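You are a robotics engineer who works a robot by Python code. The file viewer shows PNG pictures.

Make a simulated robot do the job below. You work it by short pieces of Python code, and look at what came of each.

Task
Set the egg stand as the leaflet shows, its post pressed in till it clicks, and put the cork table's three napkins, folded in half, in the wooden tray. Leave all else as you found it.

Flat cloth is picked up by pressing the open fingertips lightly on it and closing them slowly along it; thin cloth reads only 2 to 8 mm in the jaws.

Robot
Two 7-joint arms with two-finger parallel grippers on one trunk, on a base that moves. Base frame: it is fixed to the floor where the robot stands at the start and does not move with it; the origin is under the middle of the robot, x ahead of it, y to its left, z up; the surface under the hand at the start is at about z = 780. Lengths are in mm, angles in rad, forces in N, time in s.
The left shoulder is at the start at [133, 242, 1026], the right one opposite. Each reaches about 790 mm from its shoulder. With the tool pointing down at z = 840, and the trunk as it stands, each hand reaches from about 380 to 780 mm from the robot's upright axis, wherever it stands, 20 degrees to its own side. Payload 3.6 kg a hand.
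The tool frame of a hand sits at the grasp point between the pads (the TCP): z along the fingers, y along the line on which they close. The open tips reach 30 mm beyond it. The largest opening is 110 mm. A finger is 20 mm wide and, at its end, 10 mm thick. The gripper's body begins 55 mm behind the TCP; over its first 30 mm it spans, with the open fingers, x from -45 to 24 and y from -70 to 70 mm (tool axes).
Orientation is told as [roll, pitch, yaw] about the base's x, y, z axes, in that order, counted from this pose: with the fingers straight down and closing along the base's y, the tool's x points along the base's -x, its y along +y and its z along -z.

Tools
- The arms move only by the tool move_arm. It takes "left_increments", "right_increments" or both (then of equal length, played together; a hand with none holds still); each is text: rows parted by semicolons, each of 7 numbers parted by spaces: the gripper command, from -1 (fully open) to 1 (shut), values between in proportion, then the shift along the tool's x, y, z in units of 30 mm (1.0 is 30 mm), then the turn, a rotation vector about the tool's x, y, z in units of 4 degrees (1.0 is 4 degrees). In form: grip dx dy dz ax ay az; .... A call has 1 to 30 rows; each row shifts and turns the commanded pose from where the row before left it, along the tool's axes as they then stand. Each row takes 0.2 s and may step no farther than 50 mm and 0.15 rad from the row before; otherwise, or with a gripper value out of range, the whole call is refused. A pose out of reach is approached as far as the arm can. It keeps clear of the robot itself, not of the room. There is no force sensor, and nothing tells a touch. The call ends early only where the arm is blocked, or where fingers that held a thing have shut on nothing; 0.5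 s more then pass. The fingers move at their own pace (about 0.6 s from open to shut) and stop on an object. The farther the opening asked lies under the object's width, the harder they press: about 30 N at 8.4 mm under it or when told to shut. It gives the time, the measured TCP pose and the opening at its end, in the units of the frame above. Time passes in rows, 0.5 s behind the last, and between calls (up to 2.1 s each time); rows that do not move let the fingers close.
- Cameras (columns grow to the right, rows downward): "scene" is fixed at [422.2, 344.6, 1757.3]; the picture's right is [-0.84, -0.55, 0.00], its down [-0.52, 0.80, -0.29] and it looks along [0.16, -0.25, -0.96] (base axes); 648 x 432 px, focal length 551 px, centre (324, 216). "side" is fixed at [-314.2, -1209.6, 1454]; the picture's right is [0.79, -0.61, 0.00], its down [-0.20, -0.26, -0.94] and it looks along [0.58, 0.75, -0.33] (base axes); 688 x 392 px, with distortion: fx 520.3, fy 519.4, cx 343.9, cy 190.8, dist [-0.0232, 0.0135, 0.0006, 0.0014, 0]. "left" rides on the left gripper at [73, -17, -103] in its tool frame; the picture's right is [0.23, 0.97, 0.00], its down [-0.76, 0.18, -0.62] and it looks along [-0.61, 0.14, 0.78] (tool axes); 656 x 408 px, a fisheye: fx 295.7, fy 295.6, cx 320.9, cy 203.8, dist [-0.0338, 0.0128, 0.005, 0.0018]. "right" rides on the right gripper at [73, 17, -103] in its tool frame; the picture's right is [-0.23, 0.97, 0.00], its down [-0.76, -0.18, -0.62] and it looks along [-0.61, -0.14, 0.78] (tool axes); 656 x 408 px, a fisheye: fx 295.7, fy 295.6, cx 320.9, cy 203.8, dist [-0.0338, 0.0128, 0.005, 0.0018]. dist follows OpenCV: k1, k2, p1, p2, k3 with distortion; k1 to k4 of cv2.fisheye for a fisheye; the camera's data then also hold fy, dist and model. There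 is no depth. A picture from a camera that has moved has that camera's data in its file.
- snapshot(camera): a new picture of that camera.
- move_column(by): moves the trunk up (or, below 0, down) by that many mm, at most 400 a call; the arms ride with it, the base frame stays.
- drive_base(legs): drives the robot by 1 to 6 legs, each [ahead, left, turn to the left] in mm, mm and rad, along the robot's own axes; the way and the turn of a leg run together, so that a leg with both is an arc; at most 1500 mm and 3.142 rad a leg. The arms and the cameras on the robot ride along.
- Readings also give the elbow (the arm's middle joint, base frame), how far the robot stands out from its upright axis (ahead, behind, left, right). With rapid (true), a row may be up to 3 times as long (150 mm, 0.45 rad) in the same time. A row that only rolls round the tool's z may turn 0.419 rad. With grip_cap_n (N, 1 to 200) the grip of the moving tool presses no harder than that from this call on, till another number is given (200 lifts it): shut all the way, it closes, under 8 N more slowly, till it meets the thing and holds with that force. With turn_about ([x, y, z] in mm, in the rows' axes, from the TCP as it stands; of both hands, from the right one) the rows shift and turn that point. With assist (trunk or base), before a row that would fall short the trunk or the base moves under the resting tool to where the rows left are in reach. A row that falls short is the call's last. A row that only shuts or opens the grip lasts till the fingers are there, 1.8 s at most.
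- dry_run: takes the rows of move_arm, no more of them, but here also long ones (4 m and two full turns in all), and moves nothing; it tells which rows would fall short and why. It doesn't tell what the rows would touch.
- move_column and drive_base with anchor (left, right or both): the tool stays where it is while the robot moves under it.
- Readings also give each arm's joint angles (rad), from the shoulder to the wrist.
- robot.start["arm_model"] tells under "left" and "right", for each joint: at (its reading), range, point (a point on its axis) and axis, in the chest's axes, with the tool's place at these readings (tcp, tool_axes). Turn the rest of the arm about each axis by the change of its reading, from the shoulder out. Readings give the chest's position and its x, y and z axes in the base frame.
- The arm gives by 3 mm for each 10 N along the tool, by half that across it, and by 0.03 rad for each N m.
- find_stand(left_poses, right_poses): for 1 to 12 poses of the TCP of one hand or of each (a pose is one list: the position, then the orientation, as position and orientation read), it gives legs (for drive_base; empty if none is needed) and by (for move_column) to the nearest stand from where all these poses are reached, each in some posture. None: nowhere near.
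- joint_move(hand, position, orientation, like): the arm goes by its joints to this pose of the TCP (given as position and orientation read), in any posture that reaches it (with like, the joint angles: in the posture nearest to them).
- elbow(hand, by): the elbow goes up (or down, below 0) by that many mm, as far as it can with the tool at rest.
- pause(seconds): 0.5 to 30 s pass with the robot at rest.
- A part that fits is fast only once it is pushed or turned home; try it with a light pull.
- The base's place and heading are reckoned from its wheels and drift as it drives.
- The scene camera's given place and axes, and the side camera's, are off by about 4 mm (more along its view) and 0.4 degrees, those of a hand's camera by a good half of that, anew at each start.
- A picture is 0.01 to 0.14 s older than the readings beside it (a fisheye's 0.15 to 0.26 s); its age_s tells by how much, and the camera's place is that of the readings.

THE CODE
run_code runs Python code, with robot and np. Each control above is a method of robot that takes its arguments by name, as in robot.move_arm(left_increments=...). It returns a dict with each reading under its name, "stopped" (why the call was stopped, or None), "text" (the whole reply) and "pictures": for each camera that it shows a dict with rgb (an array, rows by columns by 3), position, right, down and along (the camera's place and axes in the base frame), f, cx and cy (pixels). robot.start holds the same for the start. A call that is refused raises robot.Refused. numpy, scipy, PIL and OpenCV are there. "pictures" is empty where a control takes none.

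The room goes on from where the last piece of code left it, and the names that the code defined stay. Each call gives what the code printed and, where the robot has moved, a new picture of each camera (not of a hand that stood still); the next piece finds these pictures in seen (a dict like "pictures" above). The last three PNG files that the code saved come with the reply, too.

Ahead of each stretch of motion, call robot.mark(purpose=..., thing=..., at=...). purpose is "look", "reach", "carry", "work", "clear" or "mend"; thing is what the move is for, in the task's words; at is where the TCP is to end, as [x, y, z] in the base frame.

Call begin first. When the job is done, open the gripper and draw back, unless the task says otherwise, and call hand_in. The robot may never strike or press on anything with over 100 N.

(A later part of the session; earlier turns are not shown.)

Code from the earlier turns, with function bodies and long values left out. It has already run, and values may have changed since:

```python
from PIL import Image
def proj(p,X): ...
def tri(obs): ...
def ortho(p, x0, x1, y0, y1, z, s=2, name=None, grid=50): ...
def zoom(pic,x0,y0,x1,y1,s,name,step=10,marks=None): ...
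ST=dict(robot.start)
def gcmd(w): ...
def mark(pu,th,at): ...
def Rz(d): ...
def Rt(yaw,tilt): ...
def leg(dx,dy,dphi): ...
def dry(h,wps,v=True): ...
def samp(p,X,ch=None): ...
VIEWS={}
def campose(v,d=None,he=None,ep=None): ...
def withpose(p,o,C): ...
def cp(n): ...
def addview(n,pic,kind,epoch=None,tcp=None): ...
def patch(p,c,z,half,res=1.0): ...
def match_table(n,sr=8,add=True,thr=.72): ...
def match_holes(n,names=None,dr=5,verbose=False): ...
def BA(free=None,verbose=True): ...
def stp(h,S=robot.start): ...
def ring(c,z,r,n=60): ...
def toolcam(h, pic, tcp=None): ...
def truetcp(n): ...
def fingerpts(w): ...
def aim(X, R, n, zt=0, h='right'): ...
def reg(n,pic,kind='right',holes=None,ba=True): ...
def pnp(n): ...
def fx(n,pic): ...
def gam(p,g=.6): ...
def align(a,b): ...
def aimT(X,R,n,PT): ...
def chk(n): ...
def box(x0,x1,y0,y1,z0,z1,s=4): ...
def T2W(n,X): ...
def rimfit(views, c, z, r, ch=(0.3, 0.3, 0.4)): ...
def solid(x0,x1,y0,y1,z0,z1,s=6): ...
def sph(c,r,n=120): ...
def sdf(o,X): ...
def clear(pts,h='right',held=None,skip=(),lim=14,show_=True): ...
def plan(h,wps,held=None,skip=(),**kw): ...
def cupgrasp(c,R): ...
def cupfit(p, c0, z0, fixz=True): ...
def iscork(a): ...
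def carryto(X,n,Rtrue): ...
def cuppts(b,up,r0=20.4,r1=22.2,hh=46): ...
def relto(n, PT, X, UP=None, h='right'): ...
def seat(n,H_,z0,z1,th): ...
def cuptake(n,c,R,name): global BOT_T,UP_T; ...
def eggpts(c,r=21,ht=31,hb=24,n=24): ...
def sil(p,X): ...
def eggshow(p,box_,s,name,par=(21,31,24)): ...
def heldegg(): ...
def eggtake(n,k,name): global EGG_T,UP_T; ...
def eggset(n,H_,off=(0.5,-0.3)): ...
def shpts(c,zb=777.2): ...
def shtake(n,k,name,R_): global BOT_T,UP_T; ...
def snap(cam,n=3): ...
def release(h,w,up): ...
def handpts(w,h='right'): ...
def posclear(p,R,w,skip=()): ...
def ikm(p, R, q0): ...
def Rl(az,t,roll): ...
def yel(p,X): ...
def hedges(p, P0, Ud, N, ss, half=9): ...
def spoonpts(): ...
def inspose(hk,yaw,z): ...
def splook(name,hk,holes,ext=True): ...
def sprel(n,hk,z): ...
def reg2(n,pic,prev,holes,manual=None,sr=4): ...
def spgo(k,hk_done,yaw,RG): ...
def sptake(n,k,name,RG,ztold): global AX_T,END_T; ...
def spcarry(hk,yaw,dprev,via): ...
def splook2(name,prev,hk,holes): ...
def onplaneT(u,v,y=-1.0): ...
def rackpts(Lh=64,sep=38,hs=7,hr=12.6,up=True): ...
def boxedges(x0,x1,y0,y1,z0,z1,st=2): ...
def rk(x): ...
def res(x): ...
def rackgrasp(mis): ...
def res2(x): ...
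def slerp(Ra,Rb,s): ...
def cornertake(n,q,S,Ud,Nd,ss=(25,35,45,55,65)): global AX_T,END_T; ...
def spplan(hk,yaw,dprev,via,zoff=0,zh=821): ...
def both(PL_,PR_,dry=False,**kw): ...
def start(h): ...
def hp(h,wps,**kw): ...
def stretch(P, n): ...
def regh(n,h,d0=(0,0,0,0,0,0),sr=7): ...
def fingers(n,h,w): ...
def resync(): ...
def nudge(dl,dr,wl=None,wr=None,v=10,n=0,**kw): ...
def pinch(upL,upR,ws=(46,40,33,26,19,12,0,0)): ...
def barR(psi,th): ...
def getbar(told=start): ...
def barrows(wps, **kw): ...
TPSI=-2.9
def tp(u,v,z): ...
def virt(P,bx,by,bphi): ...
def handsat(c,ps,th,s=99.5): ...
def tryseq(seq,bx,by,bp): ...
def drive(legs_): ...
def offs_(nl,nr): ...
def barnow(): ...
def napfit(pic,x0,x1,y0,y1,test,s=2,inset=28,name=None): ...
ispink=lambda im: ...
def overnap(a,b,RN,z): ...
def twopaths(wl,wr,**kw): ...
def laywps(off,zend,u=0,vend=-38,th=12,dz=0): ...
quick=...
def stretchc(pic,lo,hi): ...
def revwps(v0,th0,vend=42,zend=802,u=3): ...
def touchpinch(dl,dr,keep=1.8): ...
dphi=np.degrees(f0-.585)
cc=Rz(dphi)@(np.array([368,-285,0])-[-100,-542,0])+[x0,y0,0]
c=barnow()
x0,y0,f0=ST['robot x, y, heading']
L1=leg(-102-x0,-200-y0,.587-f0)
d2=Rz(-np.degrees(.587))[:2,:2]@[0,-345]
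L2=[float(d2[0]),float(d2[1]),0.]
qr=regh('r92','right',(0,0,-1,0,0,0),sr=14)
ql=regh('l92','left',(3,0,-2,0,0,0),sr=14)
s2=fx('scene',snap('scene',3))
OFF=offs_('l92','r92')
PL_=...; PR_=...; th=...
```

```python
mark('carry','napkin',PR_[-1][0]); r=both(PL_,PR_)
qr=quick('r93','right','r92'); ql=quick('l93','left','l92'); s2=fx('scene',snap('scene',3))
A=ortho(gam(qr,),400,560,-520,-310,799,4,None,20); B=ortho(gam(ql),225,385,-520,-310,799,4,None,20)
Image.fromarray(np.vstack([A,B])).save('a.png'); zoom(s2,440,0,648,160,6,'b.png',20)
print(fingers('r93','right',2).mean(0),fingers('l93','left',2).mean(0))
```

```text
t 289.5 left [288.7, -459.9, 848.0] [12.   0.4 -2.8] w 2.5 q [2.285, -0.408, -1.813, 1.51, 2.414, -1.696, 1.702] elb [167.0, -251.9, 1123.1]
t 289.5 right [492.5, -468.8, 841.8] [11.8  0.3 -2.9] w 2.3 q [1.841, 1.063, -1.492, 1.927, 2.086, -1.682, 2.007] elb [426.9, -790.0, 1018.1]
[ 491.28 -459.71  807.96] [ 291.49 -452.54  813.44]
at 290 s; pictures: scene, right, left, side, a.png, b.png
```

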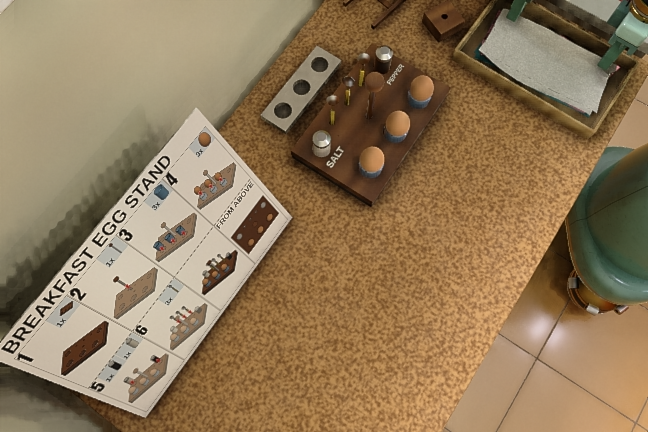

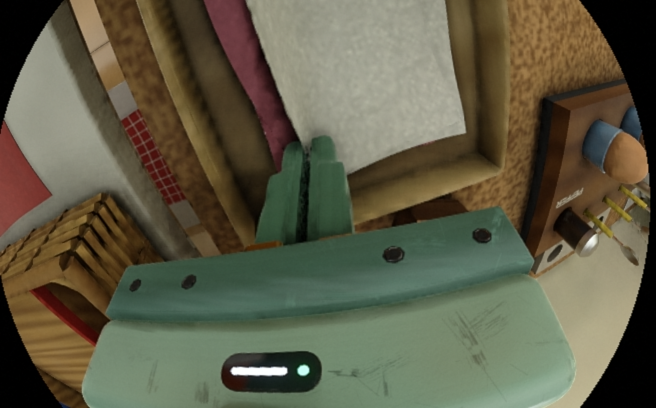

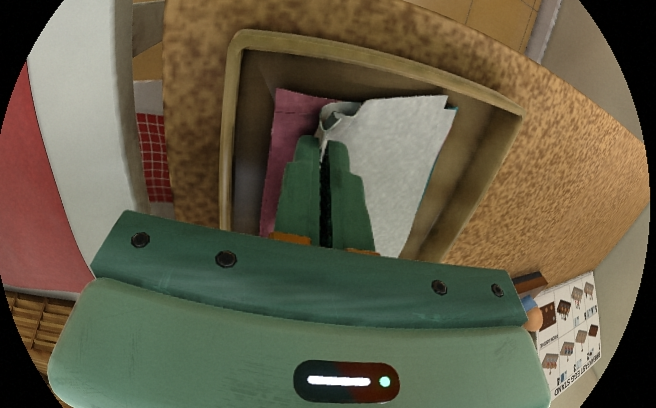

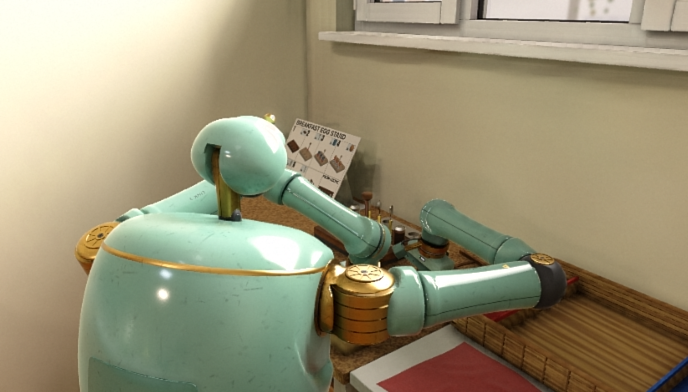

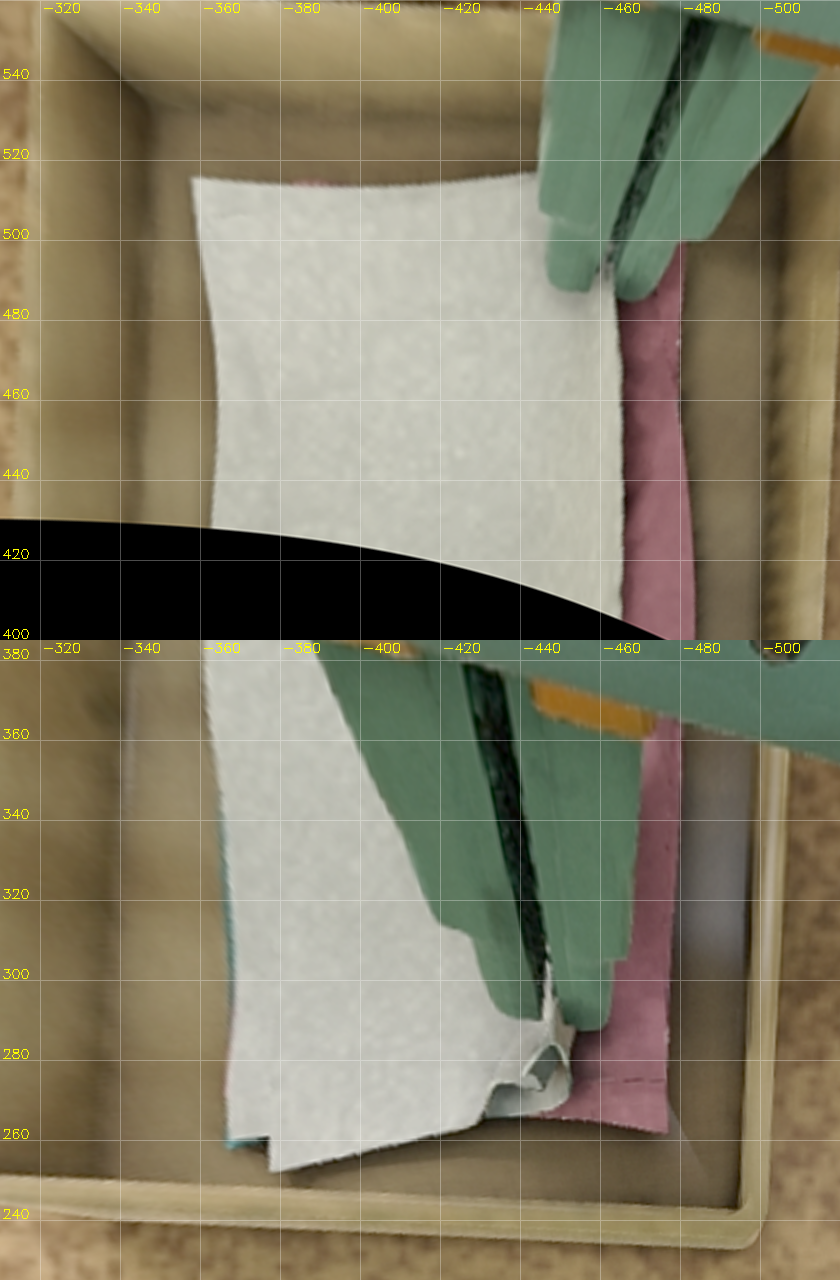

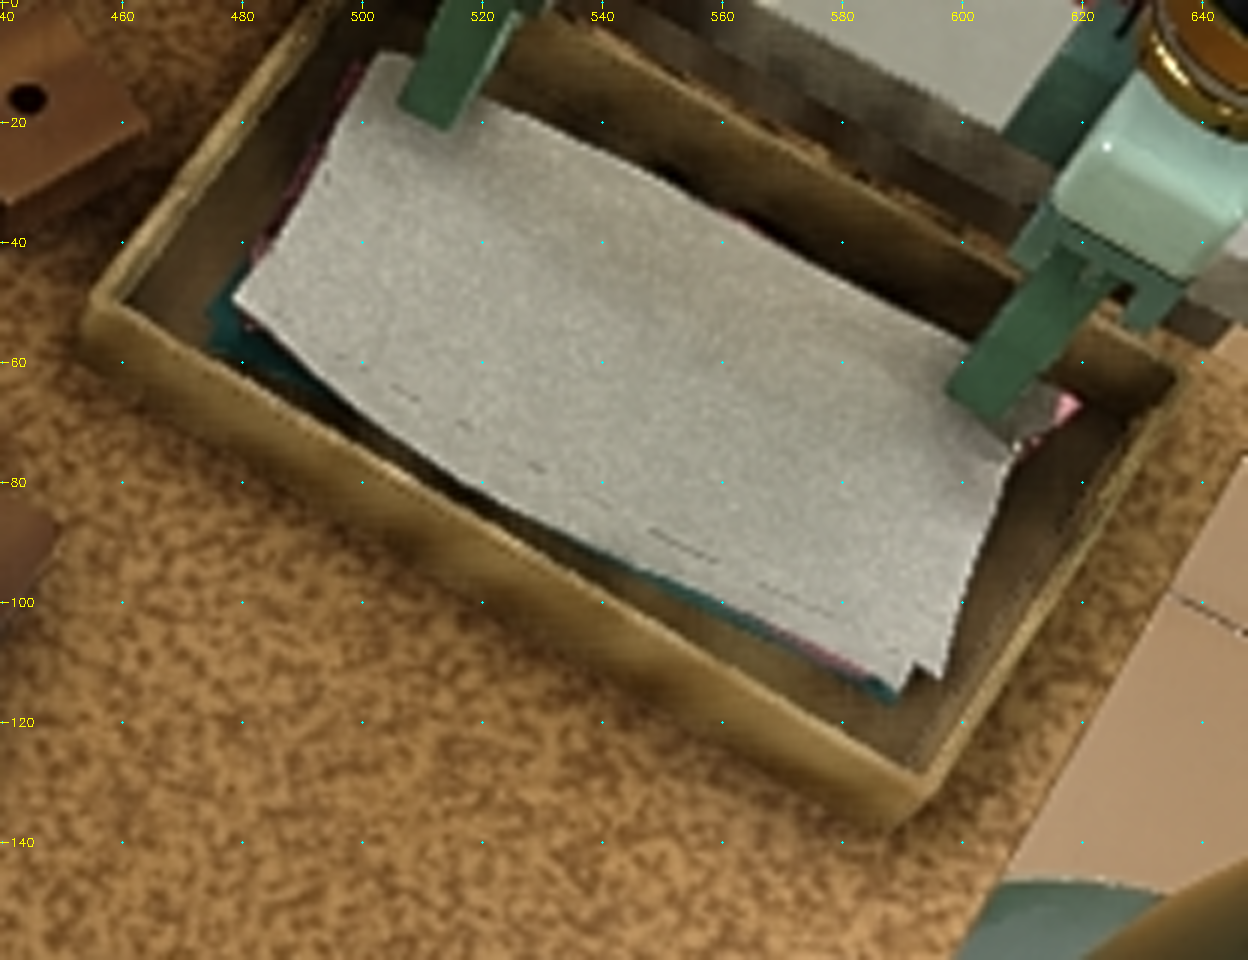

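```python
mark('clear','napkin',start('right')[0]+[0,0,60])
c=barnow()
PL_,PR_=barrows([dict(p=c+[0,-2,3],n=1),dict(p=c+[0,-5,6],n=1)],ease=False)
PL_=[(p,R,44) for p,R,w in PL_]; PR_=[(p,R,44) for p,R,w in PR_]
r=both(PL_,PR_)
qr=quick('r94','right','r92'); ql=quick('l94','left','l92'); s2=fx('scene',snap('scene',3))
A=ortho(qr,400,560,-520,-310,801,4,None,20); B=ortho(ql,225,385,-520,-310,801,4,None,20)
Image.fromarray(np.vstack([A,B])).save('a.png'); zoom(s2,440,0,648,160,6,'b.png',20); zoom(ql,250,70,480,200,6,'c.png',0)
```

```text
t 291.3 left [288.4, -465.6, 853.5] [11.9  0.5 -2.8] w 43.7 q [2.243, -0.41, -1.765, 1.494, 2.409, -1.777, 1.751] elb [169.1, -251.1, 1113.0]
t 291.3 right [493.1, -474.0, 847.3] [11.9  0.1 -2.9] w 44.4 q [1.852, 1.079, -1.489, 1.936, 2.1, -1.695, 2.005] elb [425.0, -795.1, 1020.0]
at 291 s; pictures: scene, right, left, side, a.png, b.png, c.png
```

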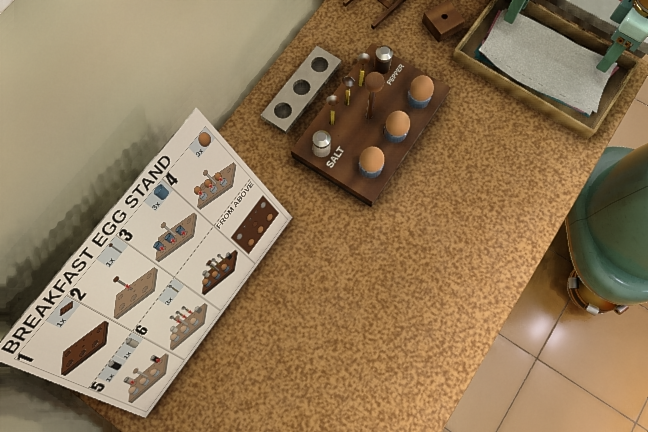

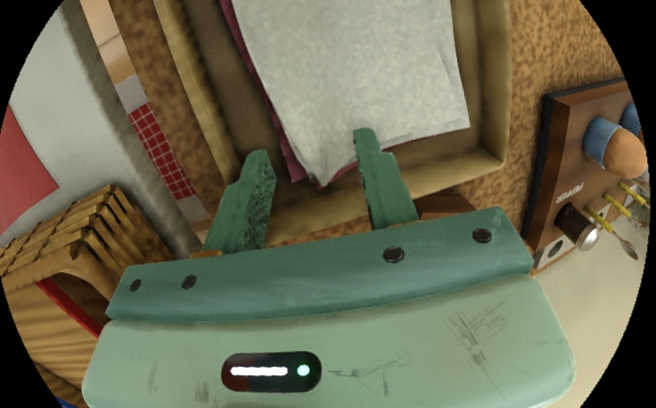

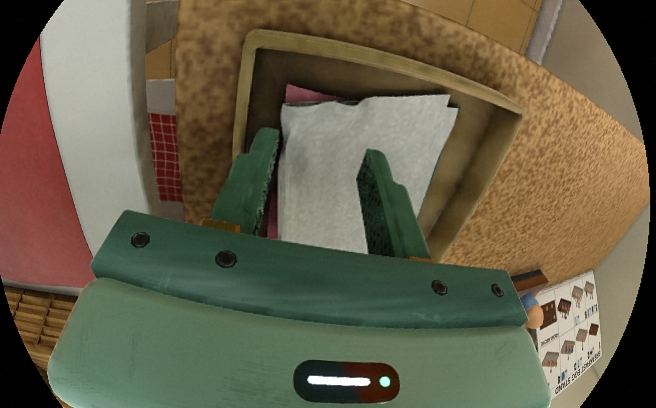

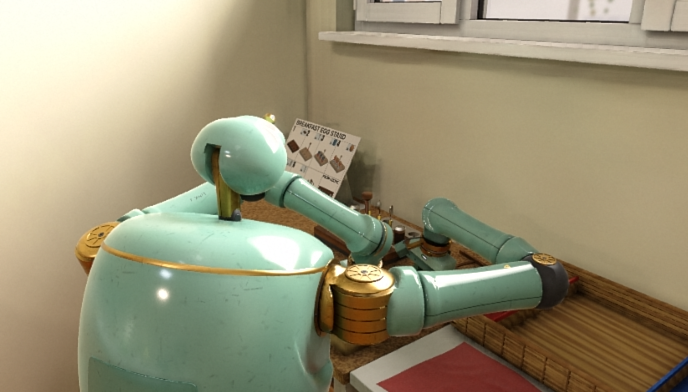

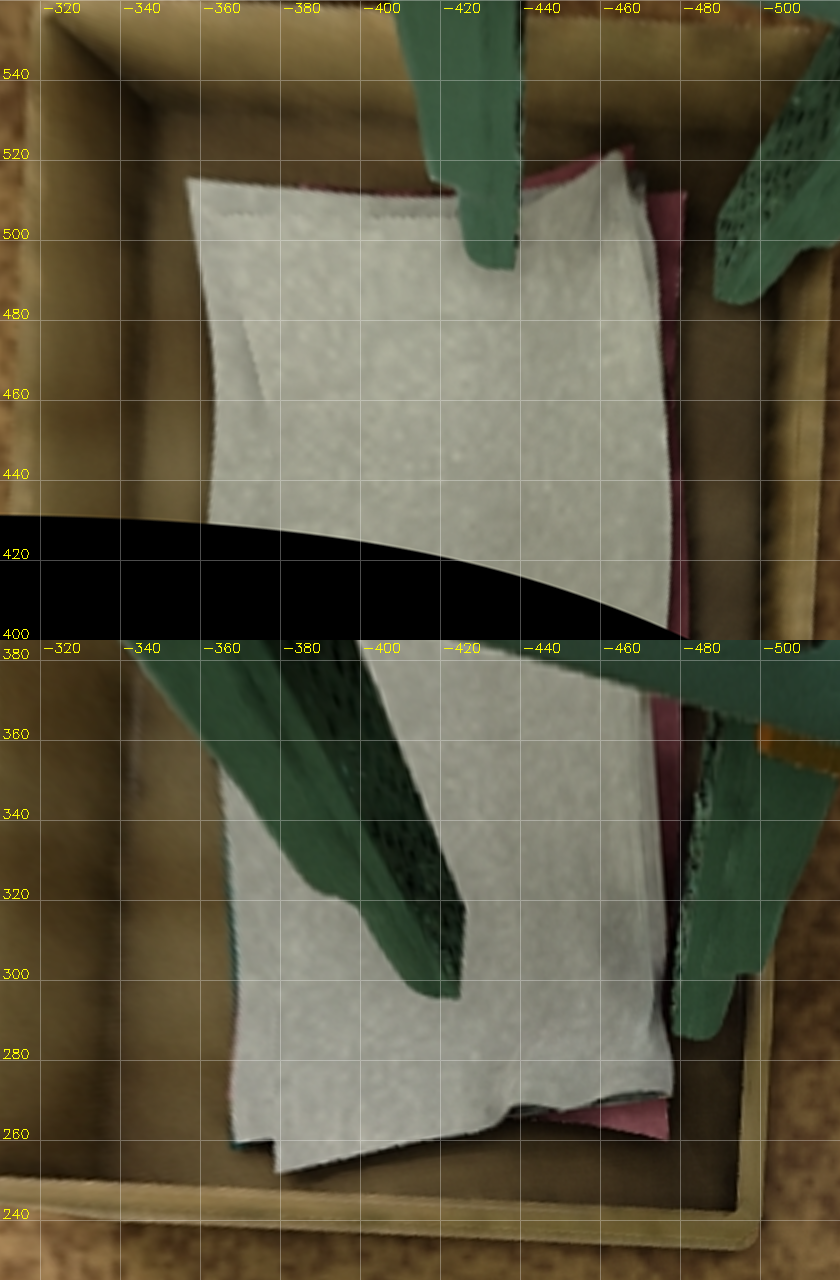

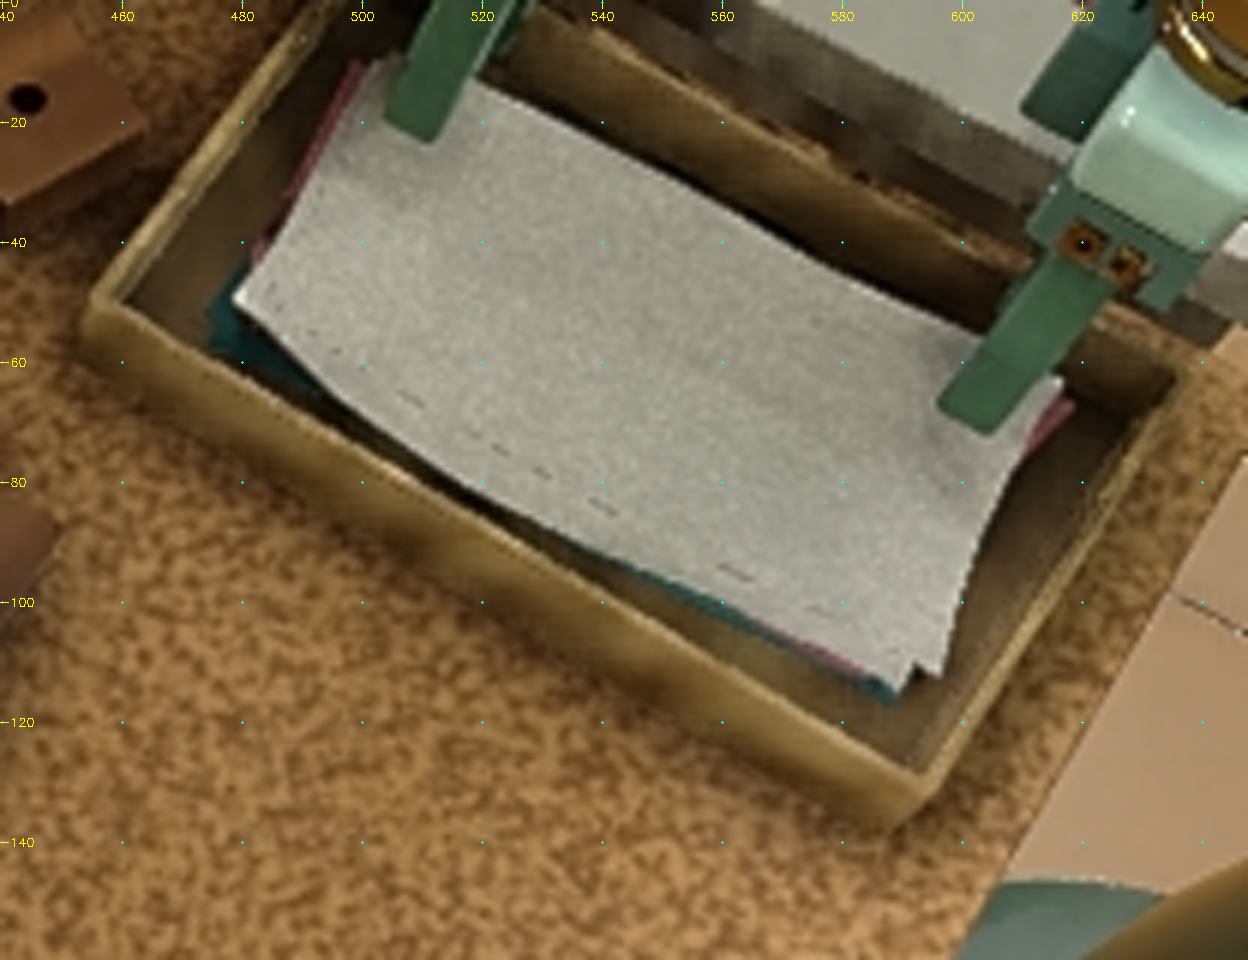

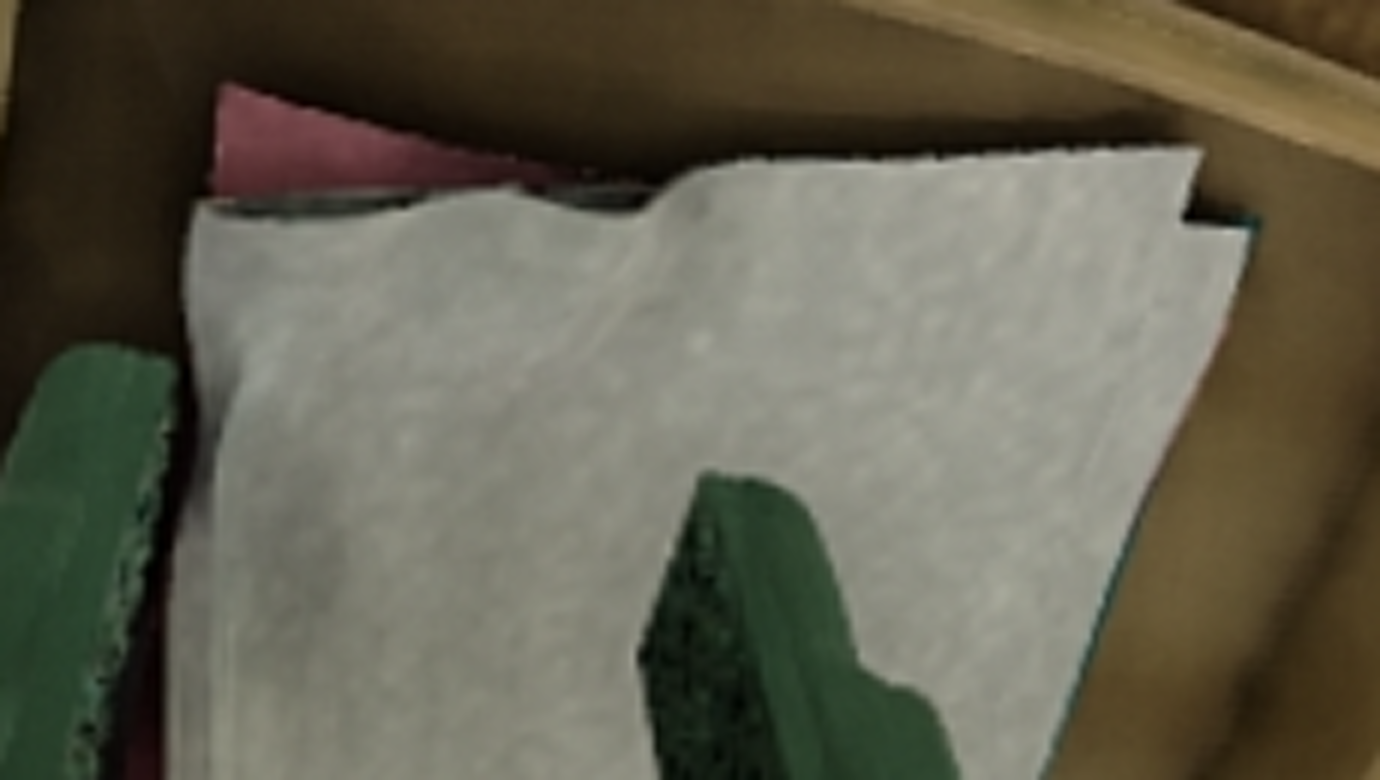

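```python
(pl_,Rl_),(pr_,Rr_)=start('left'),start('right')
W=[[dict(p=pl_+[0,8,34],R=slerp(Rl_,Rt(-3,0),.4),v=22),dict(p=[270,-250,965],R=Rt(5,0),w=110)],
   [dict(p=pr_+[0,8,34],R=slerp(Rr_,Rt(-3,0),.4),v=22),dict(p=[455,-480,965],R=Rt(5,6),w=110)]]
PL_,PR_=twopaths(*W,v=40); clear(PL_,'left'); clear(PR_,'right')
if both(PL_,PR_,dry=True):
    mark('clear','napkin',PR_[-1][0]); r=both(PL_,PR_)
    s2=fx('scene',snap('scene',5)); sd=fx('side',snap('side',5)); qr=regh('r95','right',VIEWS['r92']['d']); ql=regh('l95','left',VIEWS['l92']['d'])
    zoom(gam(s2),250,0,648,215,3,'a.png',0); zoom(gam(qr),0,0,656,260,2,'b.png',0)
    st0=robot.start['pictures']['scene']; zoom(gam(st0),250,0,648,215,3,'c.png',0)
```

```text
clear: {('finger', 'tray'): (11.1, 0.0)}
clear: {('finger', 'tray'): (4.2, 0.0)}
9 every row is in reach
t 293.5 left [269.0, -249.9, 964.8] [-0.3  0.1  5.1] w 109.7 q [2.309, 0.344, -1.642, 1.794, 2.574, -1.885, 1.539] elb [58.0, -51.0, 1148.0]
t 293.5 right [454.7, -480.0, 965.0] [-0.1 -5.9  5.2] w 109.7 q [2.258, 0.956, -1.597, 1.988, 2.517, -2.149, 2.278] elb [425.9, -765.9, 1100.2]
r95 (47, 0) [ 1.75  2.94 -3.95  1.2   2.94 -4.78]
l95 (23, 0) [  3.97  -1.42  -4.05   4.69  -2.7  -11.67]
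at 294 s; pictures: scene, right, left, side, a.png, b.png, c.png
```

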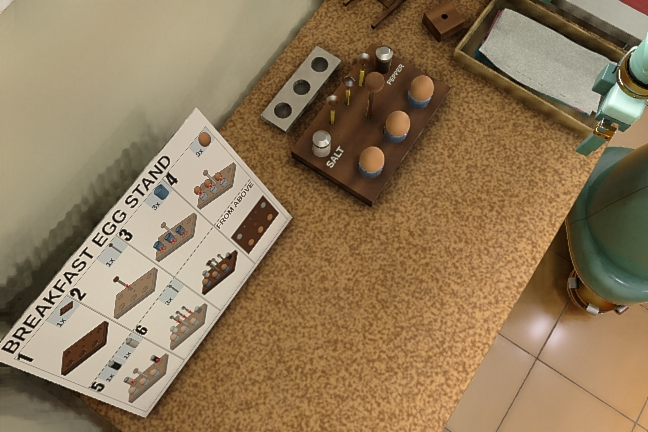

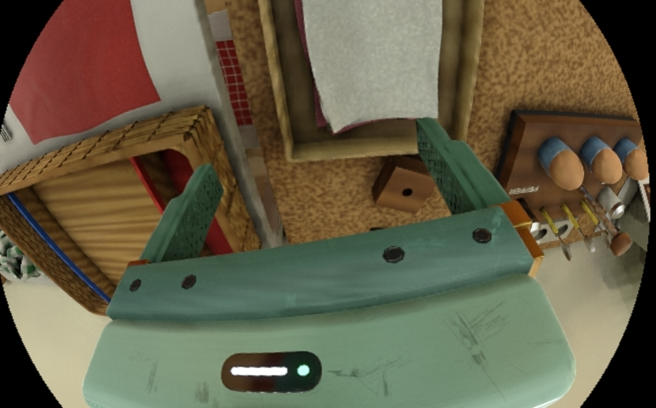

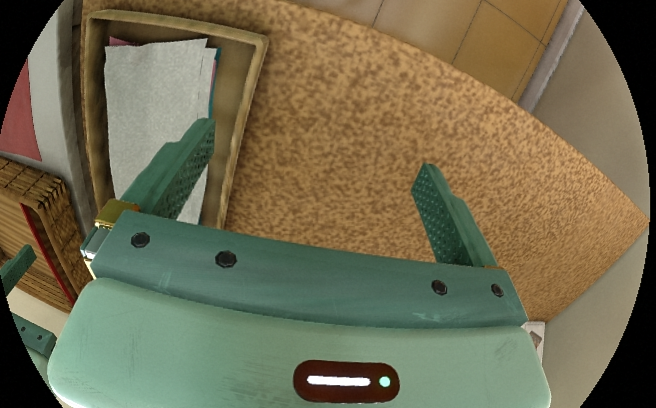

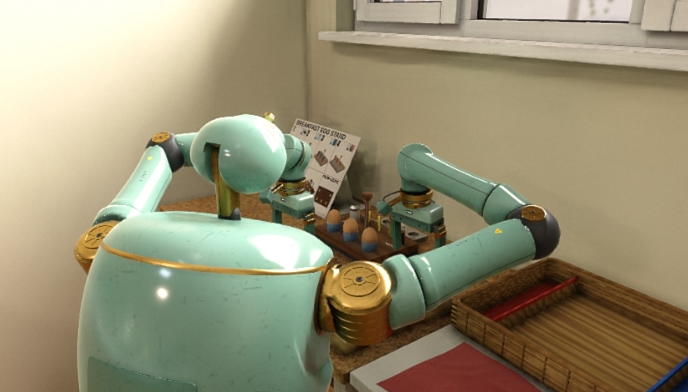

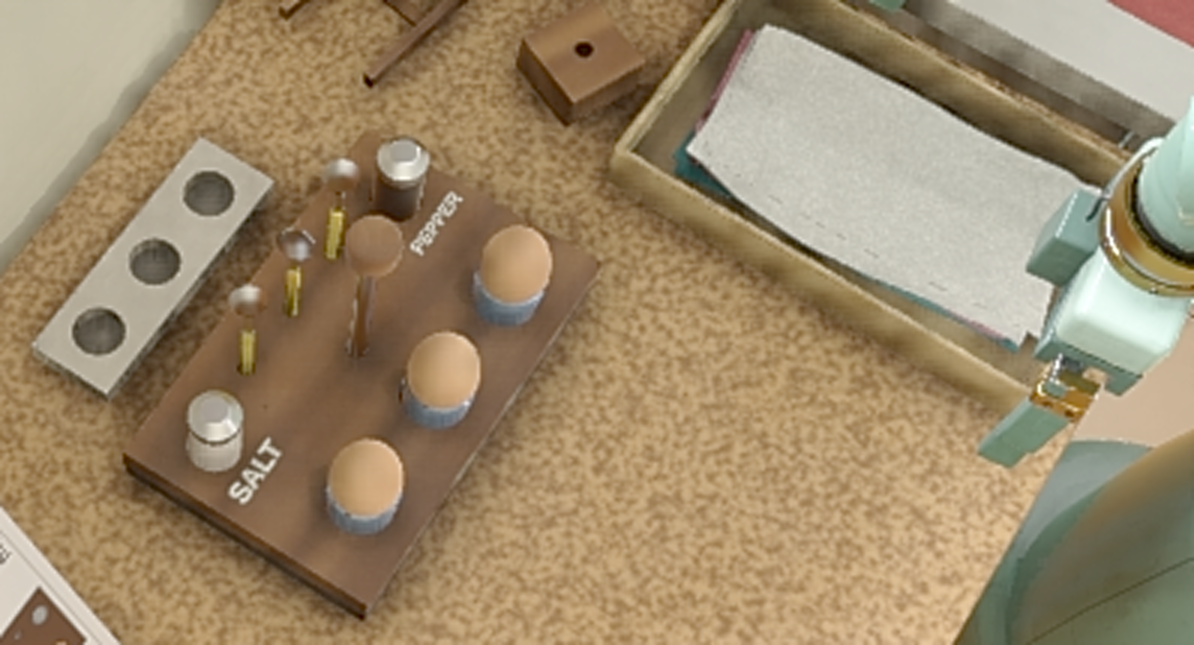

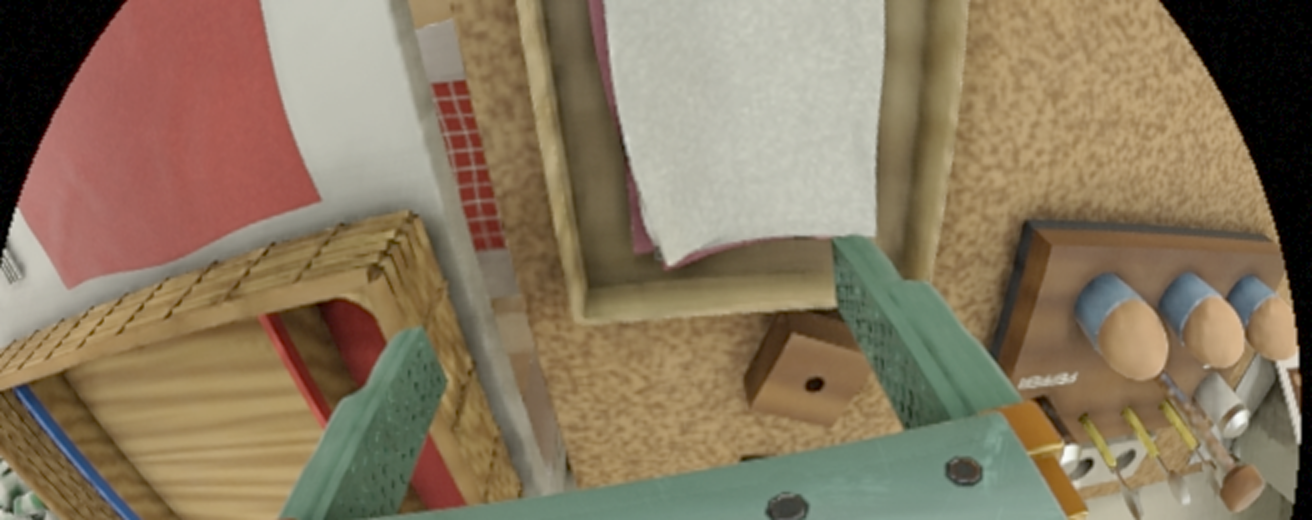

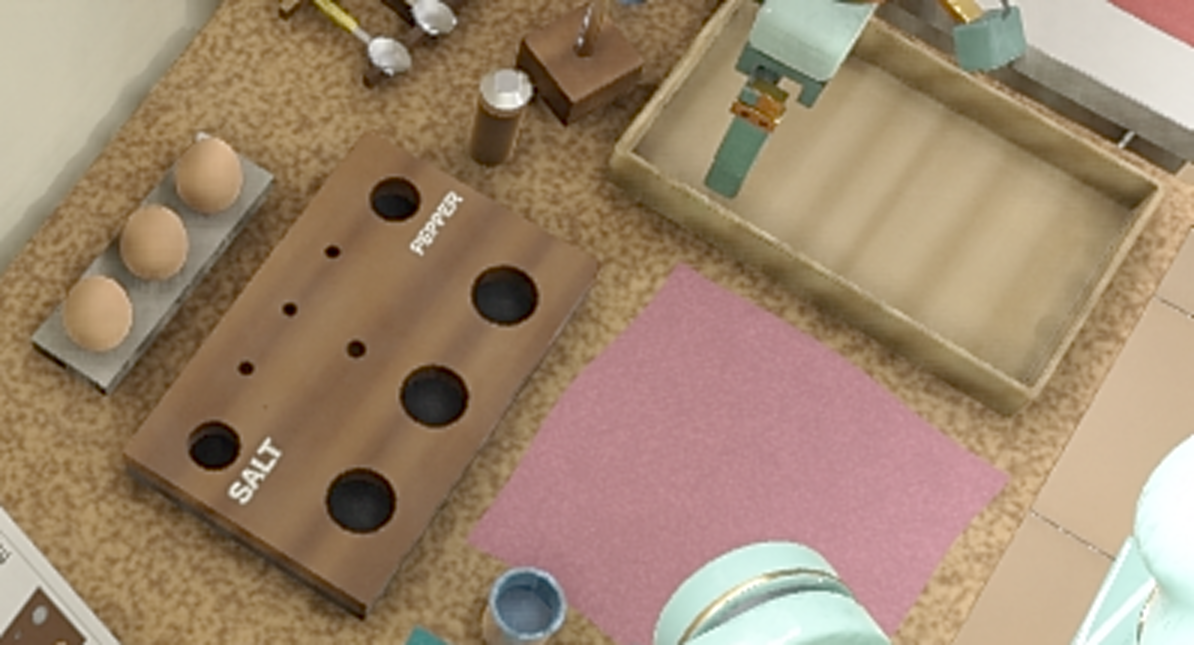

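Request:
hand_in()

```text
Handed in.
```

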